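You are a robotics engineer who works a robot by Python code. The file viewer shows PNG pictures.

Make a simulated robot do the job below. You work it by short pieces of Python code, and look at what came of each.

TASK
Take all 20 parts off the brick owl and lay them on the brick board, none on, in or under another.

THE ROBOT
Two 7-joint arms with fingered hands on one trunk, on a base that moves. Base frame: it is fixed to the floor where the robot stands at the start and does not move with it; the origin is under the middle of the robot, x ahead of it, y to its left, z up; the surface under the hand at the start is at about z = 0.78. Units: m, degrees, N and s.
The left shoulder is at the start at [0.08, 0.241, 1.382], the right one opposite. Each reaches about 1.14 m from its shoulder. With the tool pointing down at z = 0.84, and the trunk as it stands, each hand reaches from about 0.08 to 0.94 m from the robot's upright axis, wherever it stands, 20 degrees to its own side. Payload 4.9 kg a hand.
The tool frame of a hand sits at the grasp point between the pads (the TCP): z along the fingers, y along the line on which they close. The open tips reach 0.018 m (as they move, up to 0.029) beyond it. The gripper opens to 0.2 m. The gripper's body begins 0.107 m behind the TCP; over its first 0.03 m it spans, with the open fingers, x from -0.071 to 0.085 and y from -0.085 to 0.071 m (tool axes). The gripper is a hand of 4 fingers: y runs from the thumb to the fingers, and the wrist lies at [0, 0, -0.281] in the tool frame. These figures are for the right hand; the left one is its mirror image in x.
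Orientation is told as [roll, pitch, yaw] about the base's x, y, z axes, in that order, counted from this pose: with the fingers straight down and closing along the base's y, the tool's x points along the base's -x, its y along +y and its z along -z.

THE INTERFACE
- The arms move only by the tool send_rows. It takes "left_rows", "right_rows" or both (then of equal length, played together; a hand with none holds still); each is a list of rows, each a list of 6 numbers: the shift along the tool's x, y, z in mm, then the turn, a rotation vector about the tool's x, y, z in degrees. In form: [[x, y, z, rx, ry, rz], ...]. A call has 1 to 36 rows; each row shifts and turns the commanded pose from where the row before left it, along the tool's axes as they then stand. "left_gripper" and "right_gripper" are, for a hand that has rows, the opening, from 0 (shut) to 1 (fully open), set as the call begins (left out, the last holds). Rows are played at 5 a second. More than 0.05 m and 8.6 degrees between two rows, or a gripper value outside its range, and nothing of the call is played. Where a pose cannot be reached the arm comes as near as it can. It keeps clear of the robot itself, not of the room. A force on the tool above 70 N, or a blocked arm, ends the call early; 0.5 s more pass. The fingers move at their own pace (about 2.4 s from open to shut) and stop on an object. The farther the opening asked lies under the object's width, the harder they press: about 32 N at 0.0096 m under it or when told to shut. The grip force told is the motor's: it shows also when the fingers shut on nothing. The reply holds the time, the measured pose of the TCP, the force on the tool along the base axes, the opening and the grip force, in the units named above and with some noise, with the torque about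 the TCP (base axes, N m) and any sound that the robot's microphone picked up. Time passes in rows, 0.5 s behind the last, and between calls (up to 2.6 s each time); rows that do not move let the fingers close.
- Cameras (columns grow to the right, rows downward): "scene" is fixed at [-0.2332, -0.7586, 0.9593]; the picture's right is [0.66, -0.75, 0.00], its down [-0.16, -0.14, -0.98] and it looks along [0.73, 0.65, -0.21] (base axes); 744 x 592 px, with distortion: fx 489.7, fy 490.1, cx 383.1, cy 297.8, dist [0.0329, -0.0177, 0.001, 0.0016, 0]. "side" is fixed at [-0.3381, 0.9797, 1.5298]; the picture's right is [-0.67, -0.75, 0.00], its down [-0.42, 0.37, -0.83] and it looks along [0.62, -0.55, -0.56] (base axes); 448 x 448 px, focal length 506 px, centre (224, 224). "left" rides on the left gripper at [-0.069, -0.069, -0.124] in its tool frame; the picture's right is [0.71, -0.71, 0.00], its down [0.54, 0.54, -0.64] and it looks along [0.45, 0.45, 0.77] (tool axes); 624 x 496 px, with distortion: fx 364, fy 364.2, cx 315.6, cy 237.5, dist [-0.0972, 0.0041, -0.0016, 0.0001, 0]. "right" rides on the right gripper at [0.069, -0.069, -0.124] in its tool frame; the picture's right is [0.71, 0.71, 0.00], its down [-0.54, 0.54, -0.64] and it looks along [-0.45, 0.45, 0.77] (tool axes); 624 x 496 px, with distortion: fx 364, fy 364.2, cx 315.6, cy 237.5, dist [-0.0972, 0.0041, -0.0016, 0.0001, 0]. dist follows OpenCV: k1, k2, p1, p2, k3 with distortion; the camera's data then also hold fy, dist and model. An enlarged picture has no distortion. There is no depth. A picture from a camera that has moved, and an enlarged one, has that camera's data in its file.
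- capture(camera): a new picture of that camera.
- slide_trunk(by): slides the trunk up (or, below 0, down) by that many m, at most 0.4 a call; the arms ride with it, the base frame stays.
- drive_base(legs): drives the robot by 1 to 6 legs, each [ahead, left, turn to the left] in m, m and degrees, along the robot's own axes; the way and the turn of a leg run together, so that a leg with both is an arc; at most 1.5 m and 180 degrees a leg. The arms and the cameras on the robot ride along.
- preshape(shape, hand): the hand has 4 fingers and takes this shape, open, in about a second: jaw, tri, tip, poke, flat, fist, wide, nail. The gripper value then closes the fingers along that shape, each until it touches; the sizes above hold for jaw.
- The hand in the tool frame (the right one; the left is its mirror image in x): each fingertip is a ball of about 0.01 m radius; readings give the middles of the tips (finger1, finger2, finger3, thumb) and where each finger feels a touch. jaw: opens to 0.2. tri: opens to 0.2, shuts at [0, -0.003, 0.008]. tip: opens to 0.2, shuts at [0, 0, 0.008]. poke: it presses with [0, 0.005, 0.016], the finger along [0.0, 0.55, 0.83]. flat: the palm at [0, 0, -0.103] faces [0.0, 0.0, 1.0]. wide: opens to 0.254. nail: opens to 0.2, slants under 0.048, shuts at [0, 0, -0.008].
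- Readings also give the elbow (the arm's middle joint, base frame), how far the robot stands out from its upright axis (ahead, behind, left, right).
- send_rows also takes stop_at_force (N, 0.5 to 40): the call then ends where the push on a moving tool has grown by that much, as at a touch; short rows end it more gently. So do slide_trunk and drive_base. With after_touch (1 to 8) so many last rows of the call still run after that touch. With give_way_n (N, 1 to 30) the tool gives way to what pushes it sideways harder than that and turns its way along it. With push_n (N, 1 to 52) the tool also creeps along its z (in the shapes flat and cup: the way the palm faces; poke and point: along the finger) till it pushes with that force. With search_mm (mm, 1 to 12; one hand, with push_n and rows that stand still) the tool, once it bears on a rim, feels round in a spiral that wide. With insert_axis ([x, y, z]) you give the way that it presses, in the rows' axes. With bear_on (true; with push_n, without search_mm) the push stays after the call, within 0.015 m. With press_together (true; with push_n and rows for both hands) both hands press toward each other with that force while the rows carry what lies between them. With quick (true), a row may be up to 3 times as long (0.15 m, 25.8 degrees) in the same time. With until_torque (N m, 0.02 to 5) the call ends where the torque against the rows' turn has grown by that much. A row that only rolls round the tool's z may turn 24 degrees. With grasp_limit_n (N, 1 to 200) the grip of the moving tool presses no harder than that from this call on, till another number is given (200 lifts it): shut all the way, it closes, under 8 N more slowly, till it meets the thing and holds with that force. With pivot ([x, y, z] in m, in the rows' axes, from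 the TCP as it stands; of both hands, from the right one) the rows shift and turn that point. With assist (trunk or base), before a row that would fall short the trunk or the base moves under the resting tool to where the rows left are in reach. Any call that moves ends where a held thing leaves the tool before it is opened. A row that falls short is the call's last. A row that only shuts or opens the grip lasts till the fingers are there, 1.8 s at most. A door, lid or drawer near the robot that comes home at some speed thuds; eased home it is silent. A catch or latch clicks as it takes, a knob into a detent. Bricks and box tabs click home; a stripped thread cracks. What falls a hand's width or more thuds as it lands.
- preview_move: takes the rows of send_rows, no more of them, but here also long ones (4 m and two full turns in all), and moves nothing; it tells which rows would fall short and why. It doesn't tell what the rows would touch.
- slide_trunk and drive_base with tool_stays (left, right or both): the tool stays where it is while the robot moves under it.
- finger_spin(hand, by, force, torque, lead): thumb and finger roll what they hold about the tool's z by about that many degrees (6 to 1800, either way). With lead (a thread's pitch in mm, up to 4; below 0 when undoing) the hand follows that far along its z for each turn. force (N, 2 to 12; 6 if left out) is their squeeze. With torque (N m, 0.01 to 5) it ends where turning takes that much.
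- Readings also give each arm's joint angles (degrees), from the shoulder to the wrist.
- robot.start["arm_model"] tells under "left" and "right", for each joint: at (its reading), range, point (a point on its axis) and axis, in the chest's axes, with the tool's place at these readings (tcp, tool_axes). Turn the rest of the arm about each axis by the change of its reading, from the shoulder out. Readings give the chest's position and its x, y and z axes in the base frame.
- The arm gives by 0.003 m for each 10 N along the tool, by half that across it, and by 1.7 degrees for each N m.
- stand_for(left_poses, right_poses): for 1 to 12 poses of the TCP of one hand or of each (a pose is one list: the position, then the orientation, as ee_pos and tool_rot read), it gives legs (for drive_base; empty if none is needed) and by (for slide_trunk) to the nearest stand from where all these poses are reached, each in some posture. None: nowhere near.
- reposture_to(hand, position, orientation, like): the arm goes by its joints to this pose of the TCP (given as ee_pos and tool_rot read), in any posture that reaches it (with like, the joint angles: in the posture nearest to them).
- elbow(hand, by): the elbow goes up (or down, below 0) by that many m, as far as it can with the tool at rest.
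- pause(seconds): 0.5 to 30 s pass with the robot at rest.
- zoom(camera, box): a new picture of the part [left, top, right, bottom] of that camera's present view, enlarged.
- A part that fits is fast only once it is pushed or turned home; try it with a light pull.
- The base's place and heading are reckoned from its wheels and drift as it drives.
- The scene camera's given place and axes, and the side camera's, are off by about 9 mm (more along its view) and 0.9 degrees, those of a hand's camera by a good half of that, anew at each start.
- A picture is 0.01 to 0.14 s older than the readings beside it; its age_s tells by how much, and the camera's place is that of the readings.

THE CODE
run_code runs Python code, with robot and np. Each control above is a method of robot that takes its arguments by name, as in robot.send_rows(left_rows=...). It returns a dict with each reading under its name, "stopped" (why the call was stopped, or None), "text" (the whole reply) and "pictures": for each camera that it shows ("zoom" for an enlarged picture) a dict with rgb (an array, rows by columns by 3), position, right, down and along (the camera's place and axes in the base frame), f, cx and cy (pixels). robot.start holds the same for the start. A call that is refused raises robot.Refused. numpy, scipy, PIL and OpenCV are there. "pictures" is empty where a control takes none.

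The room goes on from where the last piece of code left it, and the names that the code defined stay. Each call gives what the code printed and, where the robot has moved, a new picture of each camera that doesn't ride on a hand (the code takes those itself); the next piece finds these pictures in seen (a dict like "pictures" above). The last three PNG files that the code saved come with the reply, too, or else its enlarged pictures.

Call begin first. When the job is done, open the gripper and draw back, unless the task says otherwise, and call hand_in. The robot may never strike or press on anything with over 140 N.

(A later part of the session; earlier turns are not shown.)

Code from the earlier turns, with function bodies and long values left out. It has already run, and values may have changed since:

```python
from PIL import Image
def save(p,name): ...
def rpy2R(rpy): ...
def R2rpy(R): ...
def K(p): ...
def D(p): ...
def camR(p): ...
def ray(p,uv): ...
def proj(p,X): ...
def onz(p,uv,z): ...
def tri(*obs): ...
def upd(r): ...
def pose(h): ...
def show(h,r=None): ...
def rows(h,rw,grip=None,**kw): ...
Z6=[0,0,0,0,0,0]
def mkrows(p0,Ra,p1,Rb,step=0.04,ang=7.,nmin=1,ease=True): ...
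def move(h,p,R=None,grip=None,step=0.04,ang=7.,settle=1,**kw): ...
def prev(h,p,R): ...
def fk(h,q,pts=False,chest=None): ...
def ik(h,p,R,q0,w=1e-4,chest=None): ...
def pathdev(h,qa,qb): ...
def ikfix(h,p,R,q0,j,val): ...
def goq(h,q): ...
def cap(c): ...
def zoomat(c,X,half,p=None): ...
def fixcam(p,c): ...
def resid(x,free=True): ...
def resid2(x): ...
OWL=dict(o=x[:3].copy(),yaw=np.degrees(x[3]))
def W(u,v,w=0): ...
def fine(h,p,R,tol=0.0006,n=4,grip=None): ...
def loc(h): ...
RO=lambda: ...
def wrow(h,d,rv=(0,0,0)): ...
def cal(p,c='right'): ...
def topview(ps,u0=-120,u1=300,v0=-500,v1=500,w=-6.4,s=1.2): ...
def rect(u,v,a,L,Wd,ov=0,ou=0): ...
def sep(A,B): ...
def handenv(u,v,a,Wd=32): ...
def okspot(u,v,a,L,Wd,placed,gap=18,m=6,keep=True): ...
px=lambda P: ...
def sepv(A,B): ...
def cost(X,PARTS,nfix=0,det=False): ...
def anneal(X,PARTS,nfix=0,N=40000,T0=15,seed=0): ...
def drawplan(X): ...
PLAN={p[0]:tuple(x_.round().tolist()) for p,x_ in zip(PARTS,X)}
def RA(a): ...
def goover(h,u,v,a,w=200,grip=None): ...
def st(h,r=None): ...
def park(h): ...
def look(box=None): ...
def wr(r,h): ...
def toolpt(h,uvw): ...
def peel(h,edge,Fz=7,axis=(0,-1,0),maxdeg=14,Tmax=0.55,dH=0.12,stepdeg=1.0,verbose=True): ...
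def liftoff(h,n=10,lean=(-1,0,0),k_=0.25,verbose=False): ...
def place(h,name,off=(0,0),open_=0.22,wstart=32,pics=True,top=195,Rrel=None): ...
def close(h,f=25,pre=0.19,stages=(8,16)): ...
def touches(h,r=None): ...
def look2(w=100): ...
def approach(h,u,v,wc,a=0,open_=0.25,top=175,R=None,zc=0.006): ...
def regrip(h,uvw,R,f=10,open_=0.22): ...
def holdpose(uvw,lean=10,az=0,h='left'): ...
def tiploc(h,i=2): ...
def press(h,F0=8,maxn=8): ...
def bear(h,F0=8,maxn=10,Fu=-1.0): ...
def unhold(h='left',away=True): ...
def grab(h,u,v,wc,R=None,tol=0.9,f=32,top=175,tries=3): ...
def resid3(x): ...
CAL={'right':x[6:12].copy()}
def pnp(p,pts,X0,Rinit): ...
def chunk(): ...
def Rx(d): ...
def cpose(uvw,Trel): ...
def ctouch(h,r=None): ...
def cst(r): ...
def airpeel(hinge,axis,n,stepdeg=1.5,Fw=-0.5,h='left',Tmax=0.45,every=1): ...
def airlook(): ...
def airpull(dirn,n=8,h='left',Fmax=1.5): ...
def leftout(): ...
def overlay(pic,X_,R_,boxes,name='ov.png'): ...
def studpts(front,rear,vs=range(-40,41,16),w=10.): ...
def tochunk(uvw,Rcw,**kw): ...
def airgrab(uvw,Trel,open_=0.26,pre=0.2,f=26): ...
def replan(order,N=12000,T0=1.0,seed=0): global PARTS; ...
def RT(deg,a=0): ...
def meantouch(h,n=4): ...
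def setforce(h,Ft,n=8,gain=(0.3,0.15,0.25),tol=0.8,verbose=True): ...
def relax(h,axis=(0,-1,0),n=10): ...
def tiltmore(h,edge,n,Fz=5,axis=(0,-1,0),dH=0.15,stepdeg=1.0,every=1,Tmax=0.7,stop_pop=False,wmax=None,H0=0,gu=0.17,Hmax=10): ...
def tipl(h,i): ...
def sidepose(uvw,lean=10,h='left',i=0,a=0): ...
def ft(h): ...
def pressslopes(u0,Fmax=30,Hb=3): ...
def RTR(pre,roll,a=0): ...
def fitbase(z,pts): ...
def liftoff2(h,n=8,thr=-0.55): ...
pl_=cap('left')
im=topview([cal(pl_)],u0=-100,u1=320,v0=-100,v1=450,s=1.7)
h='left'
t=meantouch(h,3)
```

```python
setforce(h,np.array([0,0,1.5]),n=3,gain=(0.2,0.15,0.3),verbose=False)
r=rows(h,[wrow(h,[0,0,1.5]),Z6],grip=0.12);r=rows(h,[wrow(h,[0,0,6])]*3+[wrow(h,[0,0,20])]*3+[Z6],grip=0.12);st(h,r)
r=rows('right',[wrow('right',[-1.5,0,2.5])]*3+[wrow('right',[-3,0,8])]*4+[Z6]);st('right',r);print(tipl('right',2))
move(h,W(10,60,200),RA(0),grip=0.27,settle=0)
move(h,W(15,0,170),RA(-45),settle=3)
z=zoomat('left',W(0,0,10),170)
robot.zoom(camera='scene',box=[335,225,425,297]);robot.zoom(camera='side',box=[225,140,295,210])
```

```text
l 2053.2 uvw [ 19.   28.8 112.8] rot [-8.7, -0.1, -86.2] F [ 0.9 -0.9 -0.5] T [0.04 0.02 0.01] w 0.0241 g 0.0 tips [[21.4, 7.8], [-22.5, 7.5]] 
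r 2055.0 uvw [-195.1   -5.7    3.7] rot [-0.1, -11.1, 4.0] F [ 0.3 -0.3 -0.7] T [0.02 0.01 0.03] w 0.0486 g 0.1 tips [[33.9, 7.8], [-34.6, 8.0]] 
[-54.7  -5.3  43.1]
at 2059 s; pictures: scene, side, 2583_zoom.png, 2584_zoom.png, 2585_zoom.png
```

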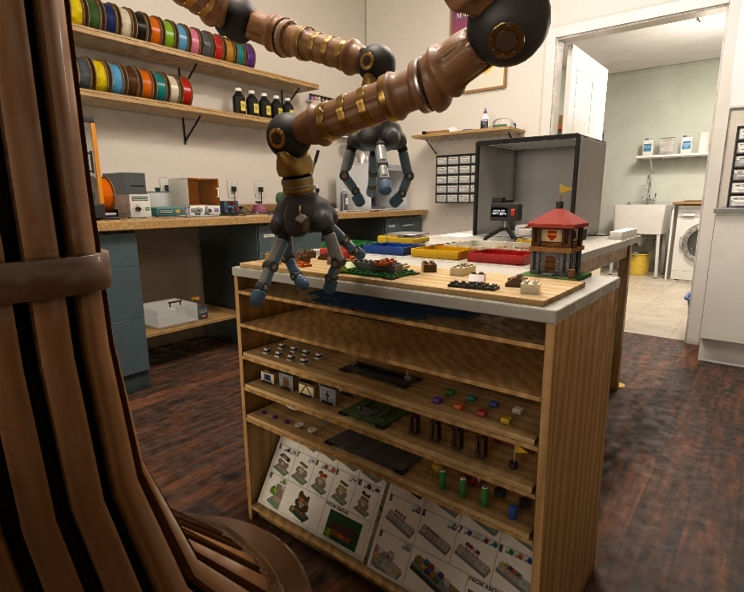

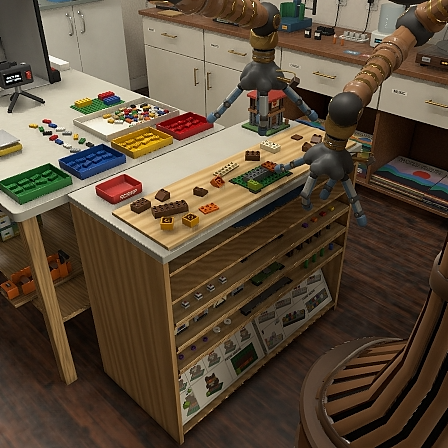

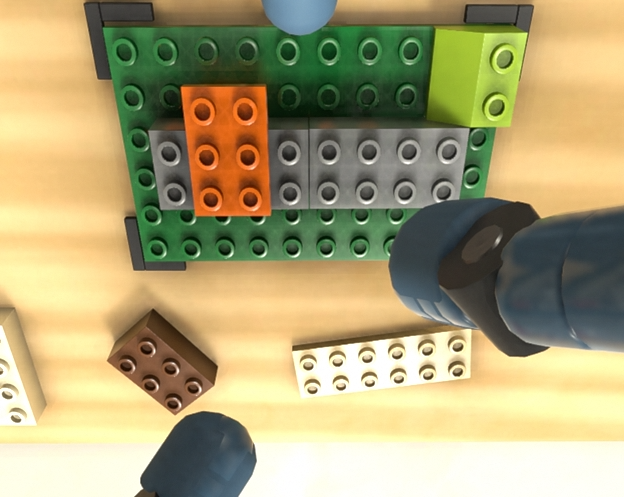

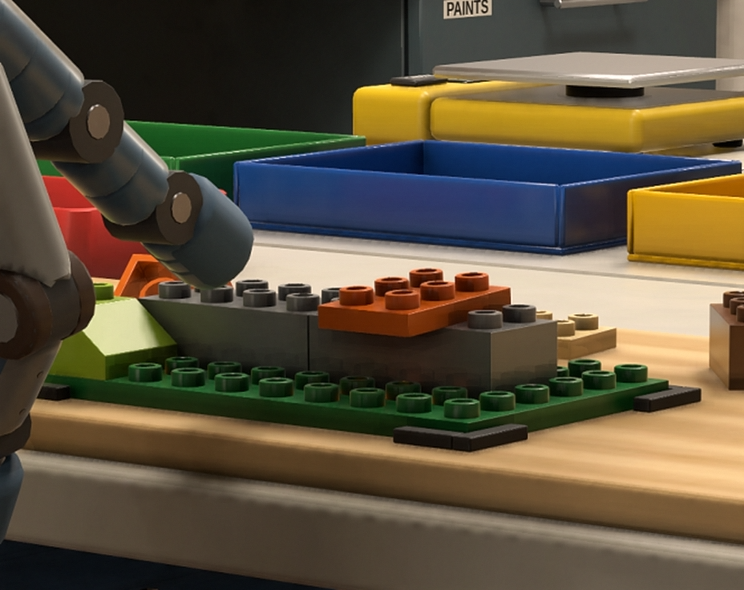

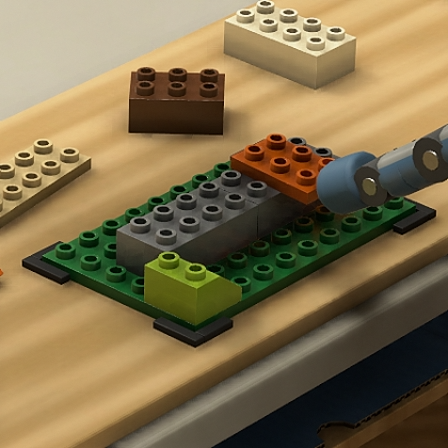

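```python
OWL['o']=OWL['o']+np.array([0.0047,0,0])
move(h,W(0,30,130),RA(90),settle=1) if False else None
move(h,W(0,30,150),RA(0),settle=1)
upd(robot.preshape(shape='nail',hand='left'));print(ft(h))
for g in (0.3,0.24,0.2,0.16):
    r=rows(h,[Z6]*2,grip=g);print(g,r['left_grip_width'],ft(h))
p,R=pose(h);zoomat('scene',p,40);zoomat('side',p,30);zoomat('left',p,200)
```

```text
[[-145.9, 0.3, -13.0], [-0.3, 108.6, 9.3], [142.7, 0.2, -11.2], [0.7, -109.8, 9.3]]
0.3 0.0567 [[-145.4, 0.3, -13.1], [0.3, 37.4, -1.4], [145.4, -0.4, -12.2], [-0.1, -38.9, -0.8]]
0.24 0.0482 [[-142.7, -0.2, -9.4], [0.3, 33.1, -8.7], [145.8, -0.7, -12.6], [-0.5, -33.9, -8.0]]
0.2 0.0403 [[-145.8, -0.2, -12.6], [-0.1, 29.0, -8.6], [145.1, 0.3, -11.3], [0.1, -30.2, -7.9]]
0.16 0.0318 [[-143.4, 0.3, -10.2], [0.0, 26.1, -8.2], [145.1, 0.3, -11.3], [-0.2, -26.4, -8.7]]
at 2070 s; pictures: scene, side, 2594_zoom.png, 2596_zoom.png, 2598_zoom.png
```

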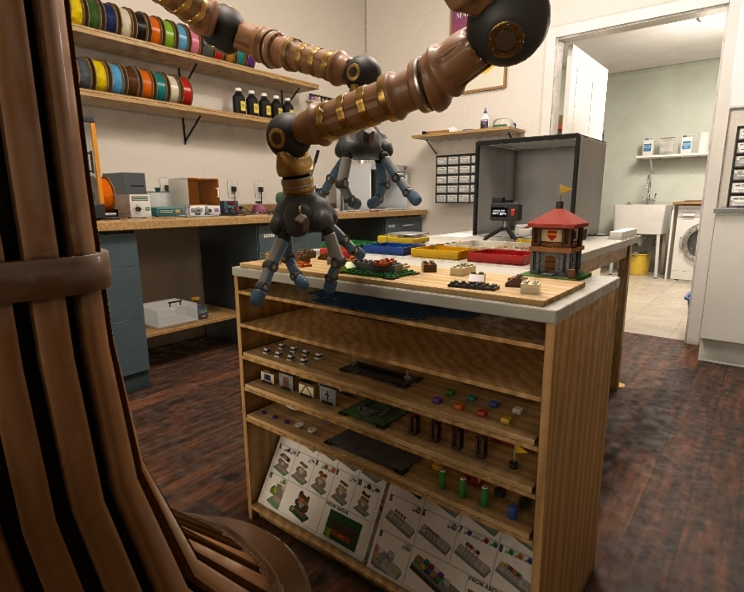

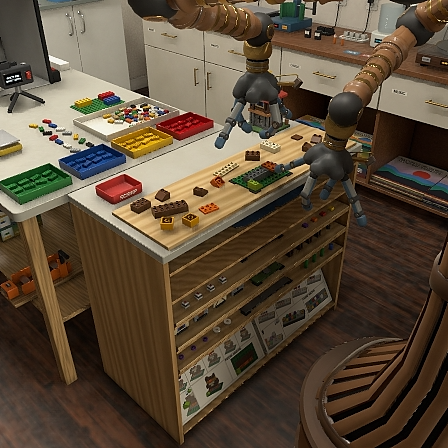

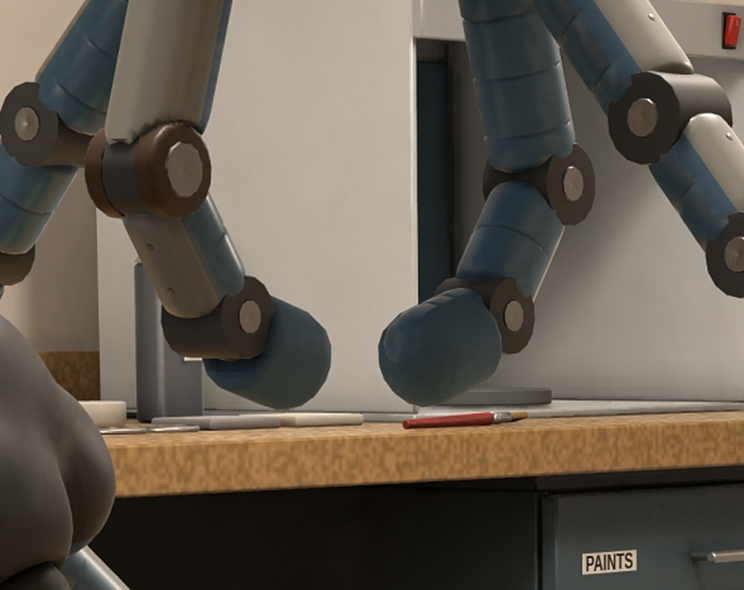

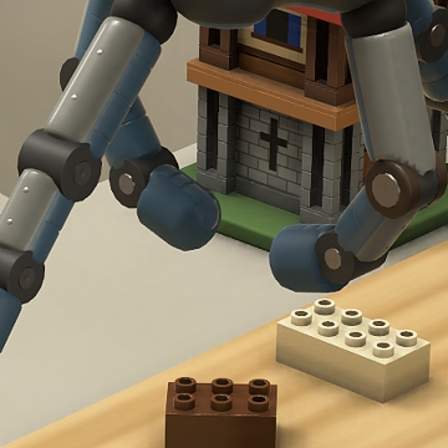

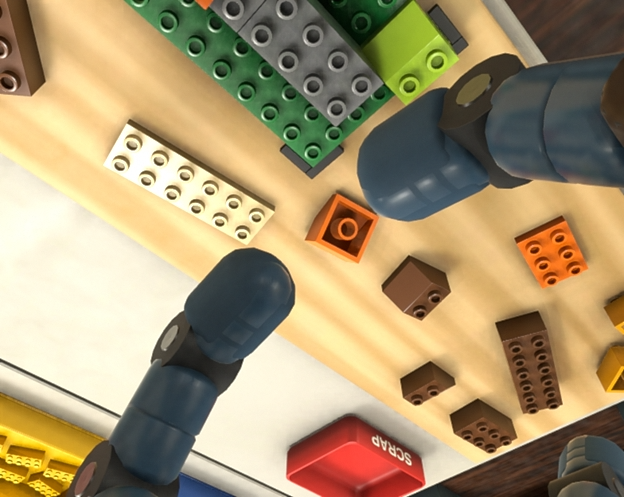

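```python
r=rows('right',[wrow('right',[-5,-8,5])]*2+[Z6]);
r=rows(h,[Z6],grip=0.235)
move(h,W(3.5,30,45),RA(0),step=0.02,settle=2);fine(h,W(3.5,30,45),RA(0),n=2)
r=move(h,W(3.5,30,20),RA(0),step=0.006,settle=1,stop_at_force=3);st(h,r)
if not r['stopped']:
    r=rows(h,[wrow(h,[0,0,-1.5])]*14,stop_at_force=2.5);st(h,r)
print(touches(h,r),[tipl(h,i).tolist() for i in range(4)])
robot.zoom(camera='scene',box=[335,230,415,294]);robot.zoom(camera='side',box=[222,145,292,215])
```

```text
l 2077.8 uvw [ 3.9 31.3 20.4] rot [0.0, 0.1, -86.5] F [ 0.3 -0.1  0. ] T [0.   0.   0.02] w 0.0475 g 0.0 tips [[33.1, -7.9], [-33.2, -8.9]] 
l 2080.6 uvw [ 5.  30.4  8.5] rot [0.1, 0.1, -86.5] F [0.  0.  0.4] T [0.   0.02 0.02] w 0.0479 g 0.0 tips [[33.1, -7.9], [-33.2, -8.9]] ['stopped in row 11 (left hand): the force on the tool changed by as much as was asked; the commanded pose now l']
None [[4.8, -115.4, 21.0], [38.0, 30.5, 16.5], [5.2, 176.5, 21.8], [-28.3, 29.9, 17.3]]
at 2081 s; pictures: scene, side, 2607_zoom.png, 2608_zoom.png
```

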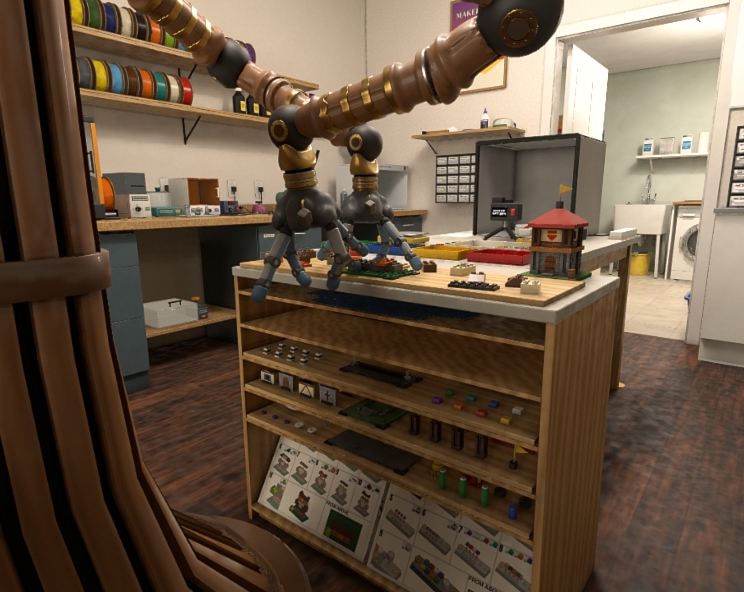

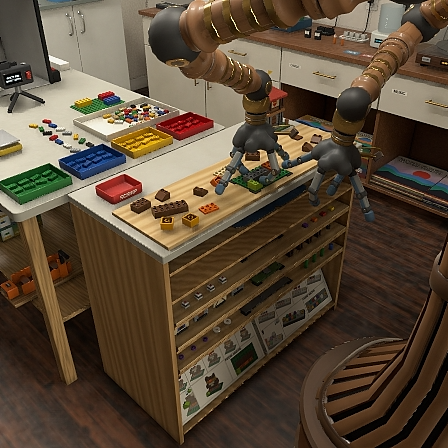

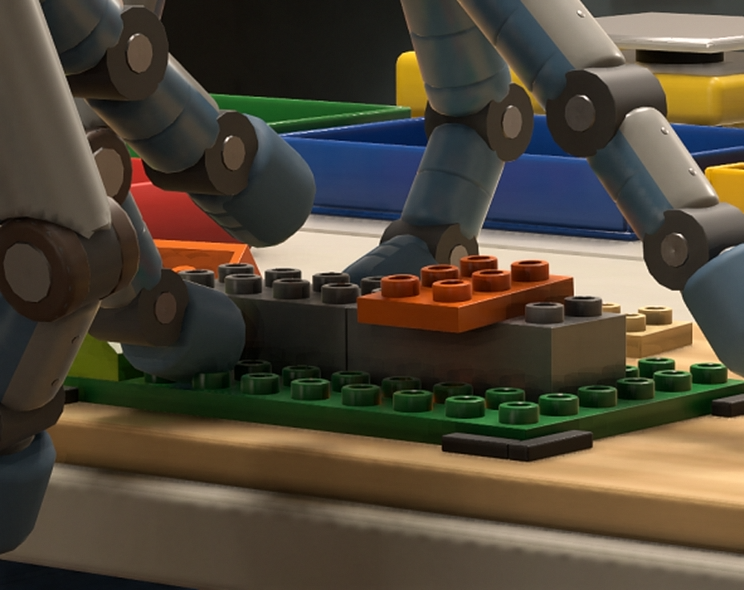

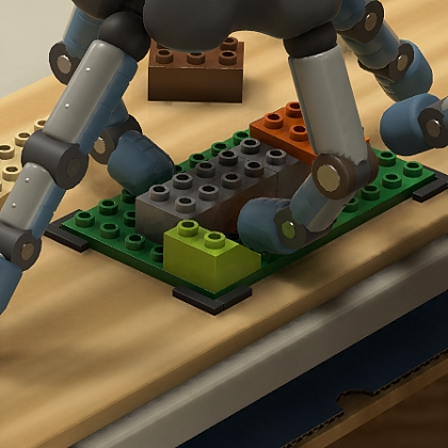

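```python
r=rows(h,[wrow(h,[0,0,-0.8]),Z6,Z6]);st(h,r);print(touches(h,r))
r=rows(h,[Z6]*3,grip=0.0,grasp_limit_n=5);st(h,r);print(touches(h,r),[tipl(h,i).tolist() for i in range(4)])
r=rows(h,[Z6]*3,grip=0.0,grasp_limit_n=10);st(h,r);print(touches(h,r),[tipl(h,i).tolist() for i in range(4)])
print(meantouch(h,3))
robot.zoom(camera='scene',box=[335,230,415,294]);robot.zoom(camera='side',box=[222,145,292,215])
```

```text
l 2081.3 uvw [ 4.9 30.4  8.5] rot [0.0, 0.0, -86.5] F [-0.3  0.1 -0.2] T [ 0.01 -0.02  0.03] w 0.0479 g 0.1 tips [[33.1, -7.9], [-33.2, -8.9]] 
None
l 2083.2 uvw [ 2.7 30.2  7.3] rot [0.0, 0.0, -86.5] F [0.4 0.  0.1] T [-0.02  0.03 -0.02] w 0.0272 g 5.6 tips [[22.1, -7.3], [-22.9, -9.4]] 
[[18.1, 28.2, 9.8], [-13.4, 31.0, 14.3]] [[2.0, -95.4, 6.8], [24.8, 30.6, 14.6], [3.4, 156.6, 6.5], [-20.2, 29.7, 16.7]]
l 2084.2 uvw [ 4.2 30.2  8.1] rot [0.0, 0.1, -86.5] F [0.5 0.1 1.8] T [ 0.04 -0.    0.02] w 0.0254 g 10.4 tips [[22.1, -7.3], [-22.2, -7.9]] 
[[3.1, -86.8, -1.0], [20.1, 28.0, 8.8], [4.9, 149.4, -5.0], [-11.4, 32.2, 8.2]] [[4.0, -89.5, 4.0], [26.3, 30.6, 15.4], [4.9, 149.6, 4.1], [-18.0, 31.0, 16.0]]
[[  3.5 -85.8  -1.1]
 [ 19.8  28.2   9.5]
 [  4.9 149.1  -4.6]
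 [-12.   32.3   7.9]]
at 2085 s; pictures: scene, side, 2616_zoom.png, 2617_zoom.png
```

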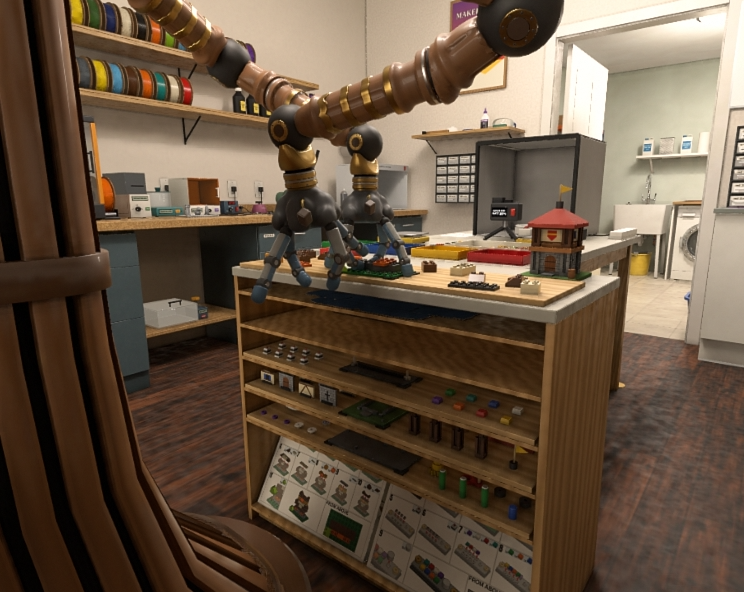

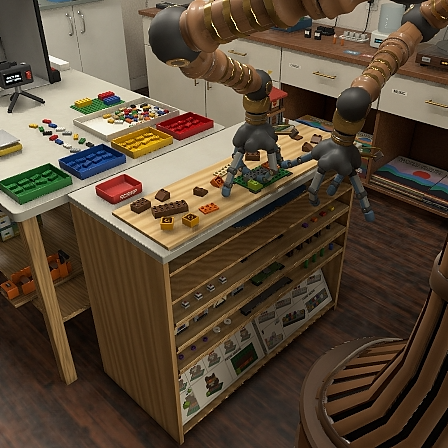

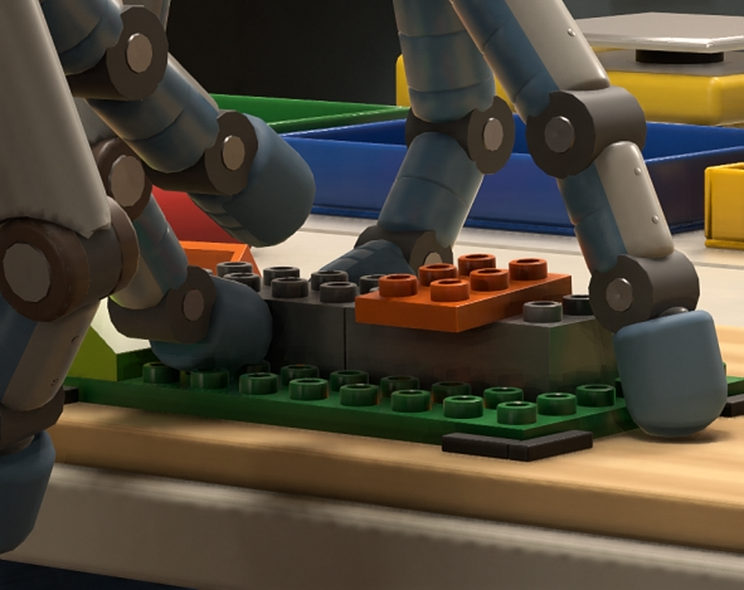

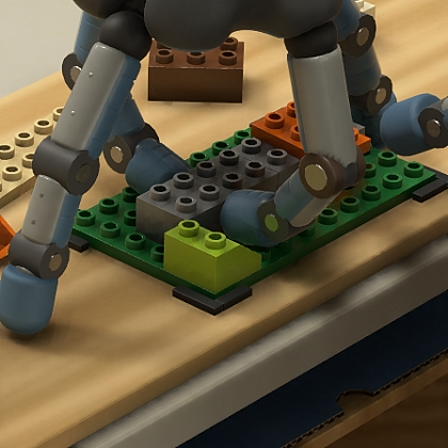

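```python
def holdat(hh,u,v,F0=6):
    p,R=holdpose((u-6,v,45),h=hh);r=move(hh,p,R,step=0.01,settle=1,stop_at_force=3)
    if r['stopped']: st(hh,r);return False
    p,R=holdpose((u,v,27),h=hh);r=move(hh,p,R,step=0.008,settle=2,stop_at_force=3);print(tipl(hh,2))
    if r['stopped']: st(hh,r);return False
    press(hh,F0=3,maxn=2);return rehold(hh,F0)
def rehold(hh,F0=6):
    r=rows(hh,[Z6,Z6]);F,T=wr(r,hh)
    for k in range(10):
        if F[2]>F0-0.6: break
        r=rows(hh,[wrow(hh,[np.clip((F[0]-0.3)*0.2,-0.8,0.8),np.clip(F[1]*0.15,-1,1),-np.clip((F0-F[2])*0.5,0.5,2.2)]),Z6,Z6]);F,T=wr(r,hh)
    st(hh,r);print('   tip',tipl(hh,2),touches(hh));return F[2]>F0-1.5
holdat('right',-35,-9)
def squeeze(h,stages=(14,18,22,26,32),wmax=17,wmin=0.02):
    for g in stages:
        r=rows(h,[Z6]*2,grip=0.0,grasp_limit_n=g);F,T=st(h,r);t=touches(h,r);print('   ',t,ft(h))
        if F[2]>7 or not t or len(t)<2 or r[h+'_grip_width']<wmin or max(q[2] for q in t)>wmax: print('halt');return False
    return True
ok=squeeze(h)
robot.zoom(camera='scene',box=[335,230,415,294]);robot.zoom(camera='side',box=[222,145,292,215])
```

```text
[-34.   -9.4  25.7]
r 2091.0 uvw [-175.    -9.2  -24.2] rot [0.1, -9.9, 3.9] F [ 0.1 -0.4  1.4] T [-0.01 -0.07 -0.01] w 0.0486 g 0.1 tips [[33.9, 7.8], [-34.6, 8.0]] ['stopped in row 9 (right hand): the force on the tool changed by as much as was asked; the commanded pose now l']
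   tip [-32.8  -9.1  14. ]
r 2092.8 uvw [-174.3   -8.1  -24.3] rot [-0.2, -10.2, 4.0] F [ 0.3 -0.1  2.5] T [-0.04 -0.33  0.01] w 0.0486 g 0.1 tips [[33.9, 7.8], [-34.6, 8.0]] 
   tip [-33.6  -7.4  13.1] [[-35.3, -7.7, 4.7]]
r 2097.6 uvw [-173.1   -8.3  -28.9] rot [0.0, -11.0, 3.9] F [ 0.6 -0.7  5.9] T [ 0.   -0.83 -0.01] w 0.0486 g 0.0 tips [[33.9, 7.8], [-34.6, 8.0]] 
   tip [-31.7  -7.1  12.9] [[-32.4, -8.9, 5.3]]
l 2098.5 uvw [ 4.1 30.3  8.1] rot [0.0, 0.2, -86.5] F [-0.2 -0.1  3.1] T [0.05 0.02 0.06] w 0.0245 g 14.2 tips [[22.1, -7.3], [-22.2, -7.9]] 
    [[3.3, -86.8, -1.9], [20.2, 29.5, 8.9], [4.7, 148.6, -4.1], [-12.8, 31.2, 7.8]] [[-119.7, 0.4, 3.9], [0.6, 22.1, -7.3], [117.4, -0.3, 5.6], [0.7, -22.2, -7.9]]
l 2099.0 uvw [ 4.2 30.3  8.2] rot [0.0, 0.2, -86.4] F [-0.6 -0.3  3.2] T [0.07 0.01 0.03] w 0.024 g 18.4 tips [[22.1, -7.3], [-22.2, -7.9]] 
    [[4.5, -86.7, -2.0], [20.5, 29.4, 8.1], [4.9, 148.4, -4.4], [-12.6, 31.2, 7.0]] [[-119.7, 0.4, 3.9], [0.6, 22.1, -7.3], [117.4, -0.3, 5.6], [0.7, -22.2, -7.9]]
l 2099.9 uvw [ 4.  30.3  8.3] rot [0.0, 0.2, -86.4] F [-0.5  0.1  3.4] T [ 0.1  -0.01  0.02] w 0.0238 g 21.8 tips [[21.9, -6.6], [-22.2, -7.9]] 
    [[3.8, -85.9, -1.2], [19.3, 29.0, 7.6], [5.7, 147.8, -4.0], [-11.7, 31.0, 7.4]] [[-119.7, 0.4, 3.9], [-0.6, 21.9, -6.6], [117.4, -0.3, 5.6], [0.7, -22.2, -7.9]]
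l 2100.8 uvw [ 4.3 30.4  8.4] rot [0.1, 0.1, -86.5] F [-0.3 -0.9  1.7] T [ 0.04  0.06 -0.01] w 0.0221 g 23.8 tips [[19.5, -9.1], [-18.7, -8.8]] 
    [[4.2, -85.5, -1.1], [4.9, 148.9, -4.2]] [[-119.7, 0.4, 3.9], [0.4, 19.5, -9.1], [117.4, -0.3, 5.6], [-0.7, -18.7, -8.8]]
l 2101.8 uvw [ 4.6 30.7  8.5] rot [0.0, 0.2, -86.5] F [-0.4 -1.6  1.5] T [ 0.11  0.03 -0.01] w 0.0205 g 16.6 tips [[18.5, -9.0], [-18.7, -8.8]] 
    [[4.1, -85.0, -0.2], [5.7, 147.2, -4.1]] [[-118.7, 0.5, 3.4], [-0.5, 18.5, -9.0], [117.4, -0.3, 5.6], [-0.7, -18.7, -8.8]]
at 2102 s; pictures: scene, side, 2634_zoom.png, 2635_zoom.png
```

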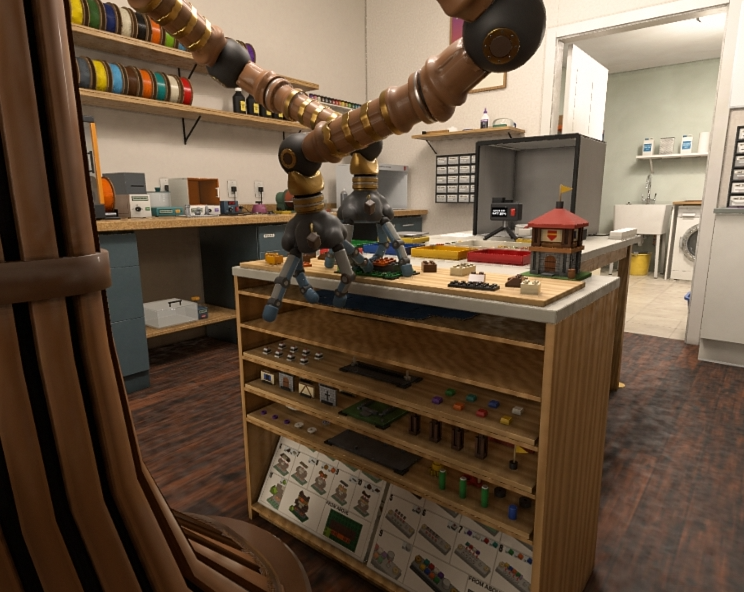

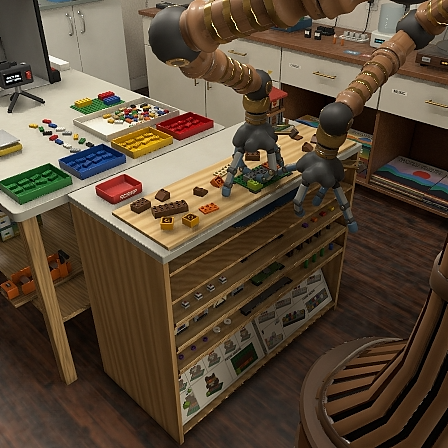

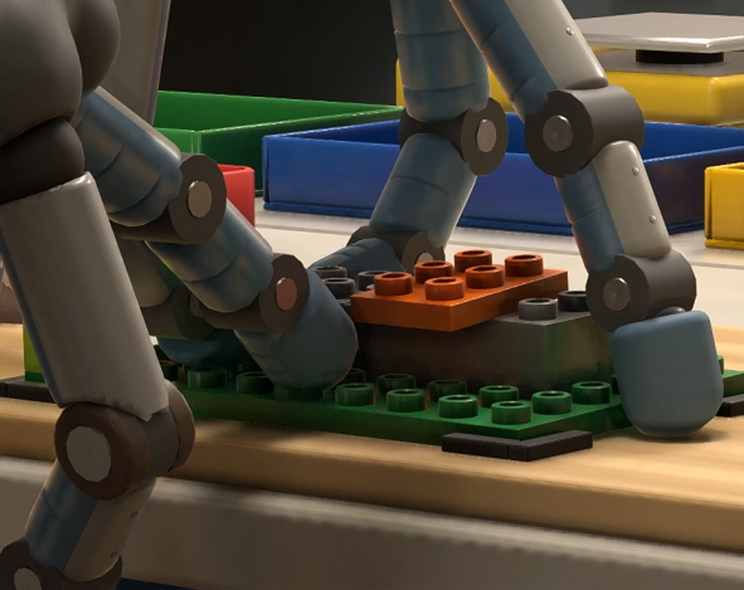

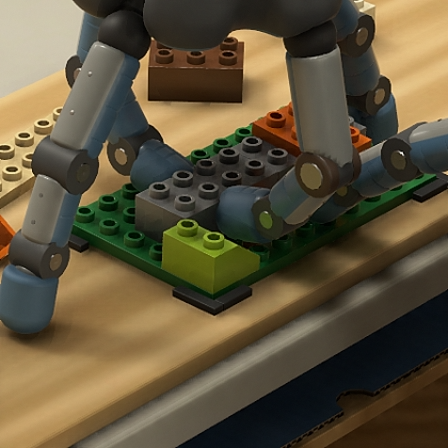

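```python
r=rows('left',[Z6]*3);st('left',r);print(touches('left',r),ft('left'));print(r['text'])
robot.zoom(camera='scene',box=[335,230,415,294]);robot.zoom(camera='side',box=[222,145,292,215])
zoomat('left',W(3,30,10),120)
```

```text
l 2103.0 uvw [ 4.6 29.5  7.3] rot [0.1, 0.1, -86.5] F [ 0.6 -1.5  1.9] T [ 0.47 -0.09 -0.01] w 0.0198 g 30.2 tips [[18.5, -9.0], [-18.7, -8.8]] 
[[5.3, 153.4, -5.6]] [[-117.8, -0.4, 5.8], [-0.5, 18.5, -9.0], [115.4, -0.2, 5.9], [-0.7, -18.7, -8.8]]
time_s: 2103.0
left_ee_pos: [0.6033, 0.0287, 0.8043]
left_tool_rot: [0.1, 0.1, -86.5]
left_contact_force: [3.6, -3.5, 0.3]
left_mean force: [0.68, -1.43, 1.93]
left_wrist_torque: [0.48, -0.06, -0.01]
left_grip_width: 0.0198
left_grasp_force: 30.2
left_shape: nail
left_fingertips: [[-0.1178, -0.0004, 0.0058], [-0.0005, 0.0185, -0.009], [0.1154, -0.0002, 0.0059], [-0.0007, -0.0187, -0.0088]]
left_touch: [-, -, [0.1238, 0.0, 0.0131], -]
left_joint angles: [23.2, 72.1, -118.8, 90.6, 69.1, -63.0, 80.7]
left_elbow: [0.4784, 0.3707, 1.2876]
right_ee_pos: [0.4261, -0.0204, 0.7684]
right_tool_rot: [0.0, -10.9, 4.0]
right_contact_force: [-12.5, -0.2, 13.7]
right_mean force: [-1.26, -0.13, 5.06]
right_wrist_torque: [0.26, -2.52, 0.0]
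right_grip_width: 0.0486
right_grasp_force: 0.0
right_shape: tip
right_fingertips: [[0.1456, -0.0003, -0.013], [0.0001, 0.0339, 0.0078], [-0.1467, -0.0005, -0.0147], [0.0001, -0.0346, 0.008]]
right_joint angles: [32.1, 58.8, -129.2, 113.9, 32.3, -75.1, 9.4]
right_elbow: [0.4094, -0.4086, 1.1908]
left joints allow a turn about the tool's z of: [250.0, -130.0]
trunk travel left (down, up): [-0.463, 0.377]
robot x, y, heading: [-0.0043, -0.0027, -0.1]
stands out: [0.689, 0.3, 0.458, 0.49]
chest position: [0.0057, 0.0003, 1.4452]
chest axes: [[1.0, 0.0, -0.0038], [0.0, 1.0, 0.0002], [0.0038, -0.0002, 1.0]]
at 2104 s; pictures: scene, side, 2638_zoom.png, 2639_zoom.png, 2641_zoom.png
```

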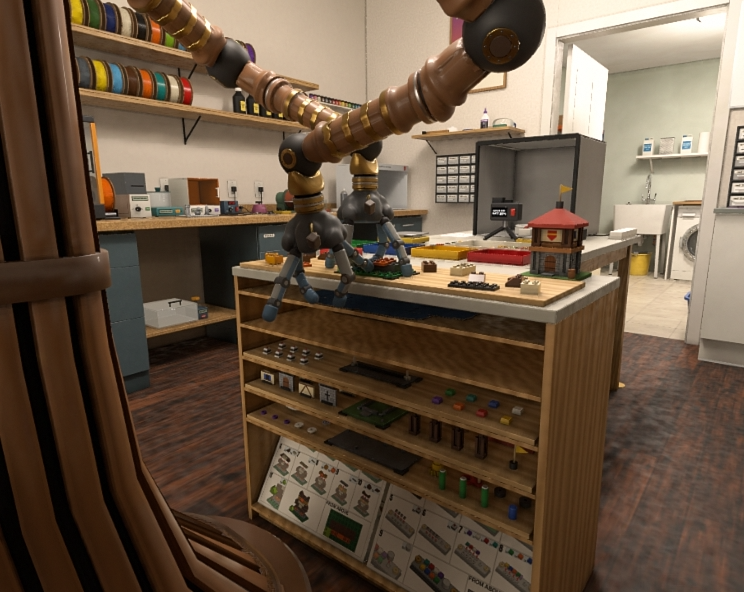

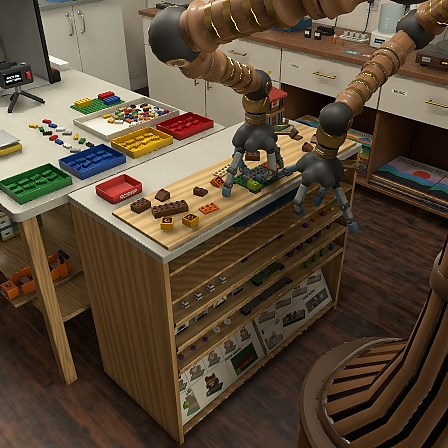

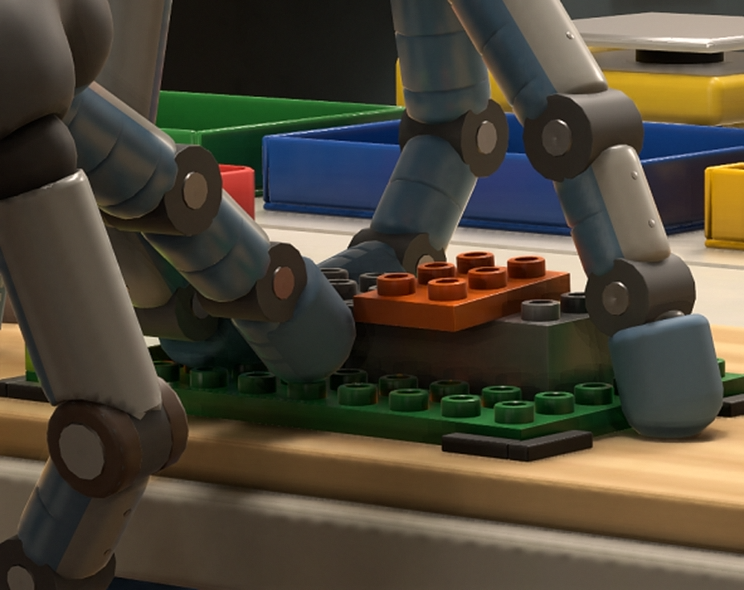

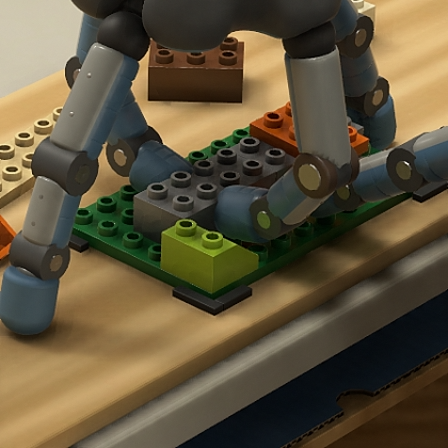

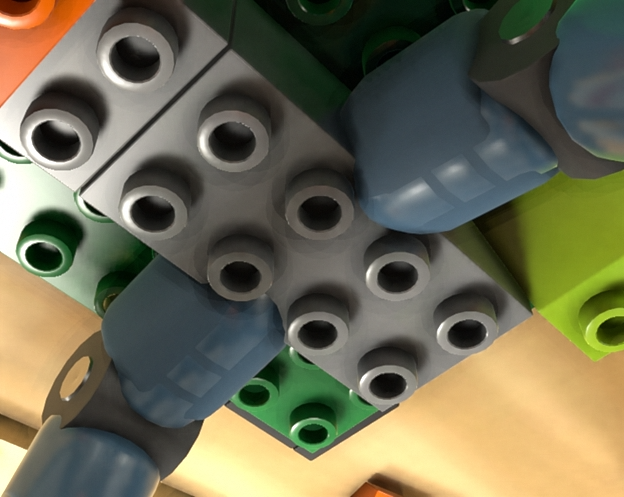

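```python
def tilt2(h,edge,n,Fz=2,axis=(0,1,0),stepdeg=1.0,Tmax=0.6,H0=0,gu=0.2,wmin=0.016,gz=0.25,dH=1e3):
    ax=np.array(axis,float); lean=np.cross(ax,[0,0,1.])
    r=rows(h,[Z6,Z6]);F,T=wr(r,h)
    for k in range(n):
        M=max(0,-T@ax)
        Ft=lean*(H0+M/dH); Ft[2]=Fz
        d=np.clip((F-Ft)*[gu,0.12,gz],-1.2,1.2)
        r=rows(h,[wrow(h,d,ax*stepdeg),Z6,Z6],pivot=toolpt(h,edge));F,T=st(h,r);print('      ',touches(h,r))
        if r['stopped'] or -T@ax>Tmax or r[h+'_grip_width']<wmin: print('halt');return 'halt'
        if 'heard' in r['text']: return 'heard'
    return 'end'
rehold('right',6.5)
tilt2('left',(19.8,30,0),6,Fz=2.5)
robot.zoom(camera='scene',box=[335,230,415,294]);robot.zoom(camera='side',box=[222,145,292,215])
zoomat('left',W(3,30,10),120)
```

```text
r 2107.3 uvw [-177.8   -8.   -30.4] rot [-0.2, -11.6, 4.0] F [-5.5  0.1  6.2] T [ 0.1  -1.96  0.04] w 0.0486 g 0.1 tips [[33.9, 7.8], [-34.6, 8.0]] 
   tip [-35.5  -8.1  13.9] [[-38.1, -7.5, 5.6]]
l 2109.1 uvw [ 5.6 29.6  7.8] rot [-0.6, 0.0, -86.4] F [-0.2 -0.8  0.8] T [-0.08  0.05  0.04] w 0.0195 g 25.0 tips [[18.5, -9.0], [-19.2, -9.0]] 
       [[5.3, -85.8, -3.0], [21.6, 29.2, 17.0], [5.4, 145.4, -6.0], [-10.2, 29.7, 15.7]]
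l 2110.2 uvw [ 5.6 29.6  7.8] rot [-2.0, 0.1, -86.4] F [-0.1 -2.3  1.5] T [-0.04 -0.06  0.06] w 0.0191 g 32.3 tips [[18.5, -9.0], [-18.2, -8.3]] 
       [[5.0, -87.5, -3.3], [21.9, 29.6, 16.2], [8.8, 150.4, -4.8], [-10.3, 29.6, 15.5]]
l 2111.1 uvw [ 5.4 29.5  7.8] rot [-2.7, 0.1, -86.4] F [ 1.1 -0.8  2.6] T [-0.05 -0.14  0.  ] w 0.019 g 32.1 tips [[17.5, -9.3], [-18.2, -8.3]] 
       [[3.8, -87.4, -4.2], [21.9, 29.0, 15.6], [9.2, 150.7, -5.4], [-10.5, 29.0, 15.3]]
l 2112.2 uvw [ 5.8 29.4  7.7] rot [-3.6, 0.0, -86.4] F [-0.6  0.2  2.2] T [-0.02 -0.13 -0.02] w 0.0187 g 31.8 tips [[17.5, -9.3], [-18.2, -8.3]] 
       [[4.5, -87.9, -4.3], [21.3, 30.0, 16.3], [9.2, 151.4, -6.1], [-9.1, 29.7, 15.9]]
l 2112.9 uvw [ 5.6 29.4  7.9] rot [-4.8, 0.0, -86.4] F [ 0.6 -0.1  0.2] T [-0.1  -0.21 -0.02] w 0.0186 g 32.0 tips [[17.5, -9.3], [-18.2, -8.3]] 
       [[5.3, -87.8, -4.8], [20.7, 29.4, 16.0], [8.0, 149.3, -4.8], [-9.6, 28.5, 15.3]]
l 2113.6 uvw [ 6.  29.4  7.6] rot [-5.4, 0.0, -86.5] F [-1.6  0.6  1.9] T [-0.08 -0.27  0.05] w 0.0187 g 32.0 tips [[17.5, -9.3], [-18.2, -8.3]] 
       [[5.6, -87.7, -4.5], [21.0, 28.8, 15.4], [10.7, 152.9, -5.5], [-9.0, 28.1, 15.8]]
at 2114 s; pictures: scene, side, 2653_zoom.png, 2654_zoom.png, 2656_zoom.png
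```

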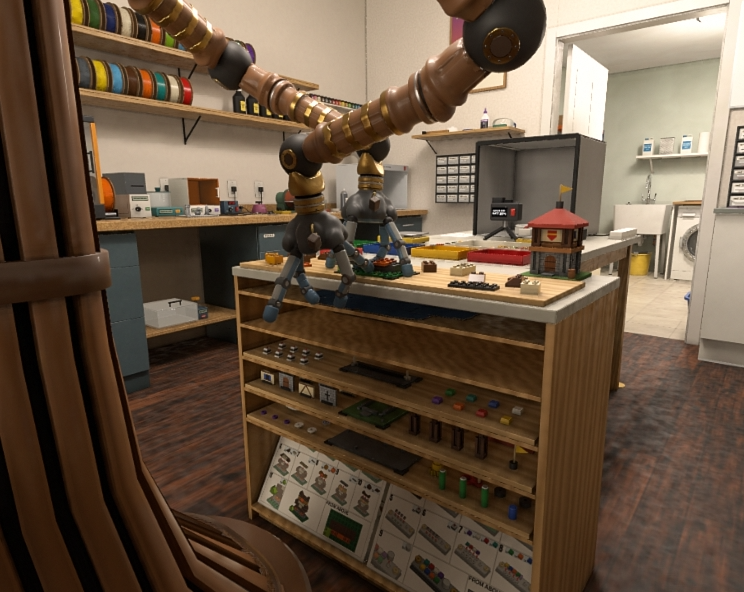

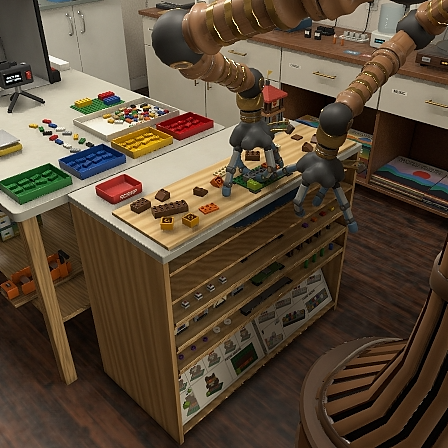

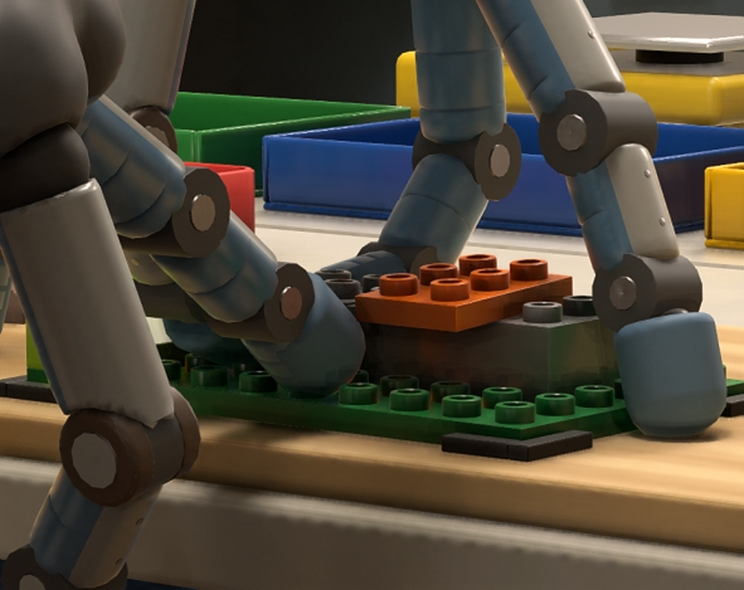

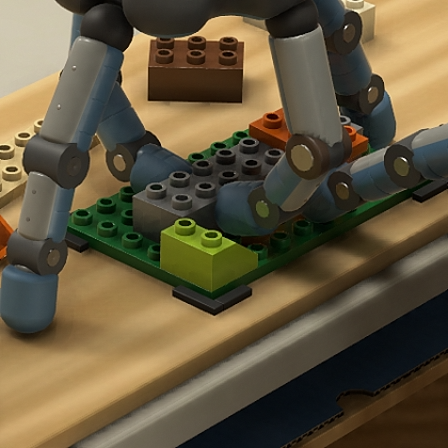

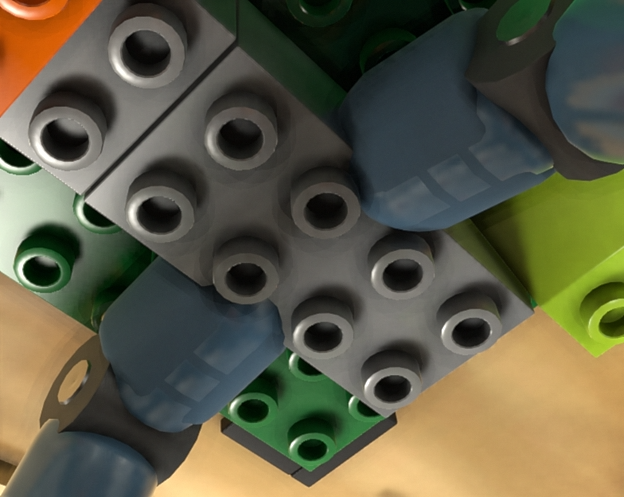

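```python
def easeu(hh,Fu=-0.5,n=4):
    r=rows(hh,[Z6]*3);F,T=st(hh,r)
    for k in range(n):
        if abs(F[0]-Fu)<1.2: break
        r=rows(hh,[wrow(hh,[np.clip((F[0]-Fu)*0.2,-0.8,0.8),0,-0.1]),Z6,Z6,Z6]);F,T=st(hh,r)
    print('   tip',tipl(hh,2),touches(hh))
easeu('right')
tilt2('left',(19.8,30,0),5,Fz=2.5)
r=rows('right',[Z6]*3);st('right',r)
robot.zoom(camera='scene',box=[335,230,415,294]);robot.zoom(camera='side',box=[222,145,292,215])
zoomat('left',W(3,30,10),120)
```

```text
r 2114.3 uvw [-175.1   -8.5  -31.2] rot [-0.2, -11.0, 3.9] F [ 2.3 -0.3  5.8] T [ 0.02 -0.76 -0.02] w 0.0486 g 0.1 tips [[33.9, 7.8], [-34.6, 8.0]] 
r 2115.3 uvw [-173.2   -9.4  -31.6] rot [-0.1, -11.1, 3.8] F [ 1.4 -0.2  6.5] T [ 0.03 -0.81 -0.04] w 0.0486 g 0.1 tips [[33.9, 7.8], [-34.6, 8.0]] 
r 2116.6 uvw [-173.1   -9.5  -32.1] rot [-0.1, -11.0, 3.8] F [ 1.7 -0.   6.3] T [ 0.01 -0.84 -0.05] w 0.0486 g 0.1 tips [[33.9, 7.8], [-34.6, 8.0]] 
r 2117.7 uvw [-173.2   -9.3  -32. ] rot [-0.2, -11.3, 3.7] F [1.4 0.1 7.2] T [ 0.06 -0.92 -0.07] w 0.0486 g 0.1 tips [[33.9, 7.8], [-34.6, 8.0]] 
r 2119.0 uvw [-173.6   -7.8  -31.5] rot [-0.1, -11.5, 3.7] F [ 1.1 -0.7  7.6] T [ 0.04 -0.86 -0.09] w 0.0486 g 0.0 tips [[33.9, 7.8], [-34.6, 8.0]] 
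   tip [-34.9  -8.1   9.1] [[-34.5, -7.9, 5.1]]
l 2120.6 uvw [ 6.1 29.2  7.7] rot [-6.4, 0.0, -86.4] F [-2.7 -0.1  2.2] T [-0.17 -0.27 -0.01] w 0.0186 g 31.9 tips [[17.5, -9.3], [-18.2, -8.3]] 
       [[5.3, -87.9, -2.7], [23.4, 29.0, 13.3], [9.6, 151.0, -5.9], [-9.5, 30.5, 15.1]]
l 2121.7 uvw [ 6.1 29.1  7.8] rot [-7.3, 0.0, -86.4] F [-0.7  2.5  2.4] T [-0.12 -0.29  0.  ] w 0.0188 g 31.7 tips [[17.5, -9.3], [-18.2, -8.3]] 
       [[5.2, -88.1, -3.1], [23.2, 29.0, 13.9], [10.3, 151.9, -5.3], [-8.9, 29.7, 15.6]]
l 2122.7 uvw [ 6.1 29.1  8. ] rot [-8.2, 0.0, -86.4] F [0.7 1.2 2.7] T [-0.11 -0.35  0.01] w 0.0188 g 32.1 tips [[17.5, -9.3], [-18.2, -8.3]] 
       [[4.7, -87.0, -2.7], [22.8, 29.4, 12.6], [8.7, 150.9, -5.3], [-8.8, 30.3, 16.4]]
l 2123.4 uvw [ 6.1 29.1  8.3] rot [-9.2, 0.0, -86.5] F [1.6 0.5 2.7] T [-0.04 -0.34  0.01] w 0.0189 g 31.8 tips [[17.5, -9.3], [-18.2, -8.3]] 
       [[4.6, -85.7, -3.3], [23.8, 28.0, 11.7], [-9.2, 28.6, 16.1]]
l 2124.1 uvw [ 5.1 29.6  9. ] rot [-10.6, 0.1, -86.3] F [-0.7  0.9  3.7] T [-0.13 -0.18  0.02] w 0.0189 g 32.1 tips [[17.9, -9.2], [-18.5, -9.3]] 
       [[4.3, -81.0, -0.3], [23.1, 28.8, 12.4], [-9.1, 31.0, 19.0]]
r 2124.8 uvw [-173.    -9.1  -31.2] rot [-0.1, -11.1, 3.9] F [ 1.7 -0.   6.4] T [-0.02 -0.85  0.  ] w 0.0486 g 0.1 tips [[33.9, 7.8], [-34.6, 8.0]]
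at 2125 s; pictures: scene, side, 2670_zoom.png, 2671_zoom.png, 2673_zoom.png
```

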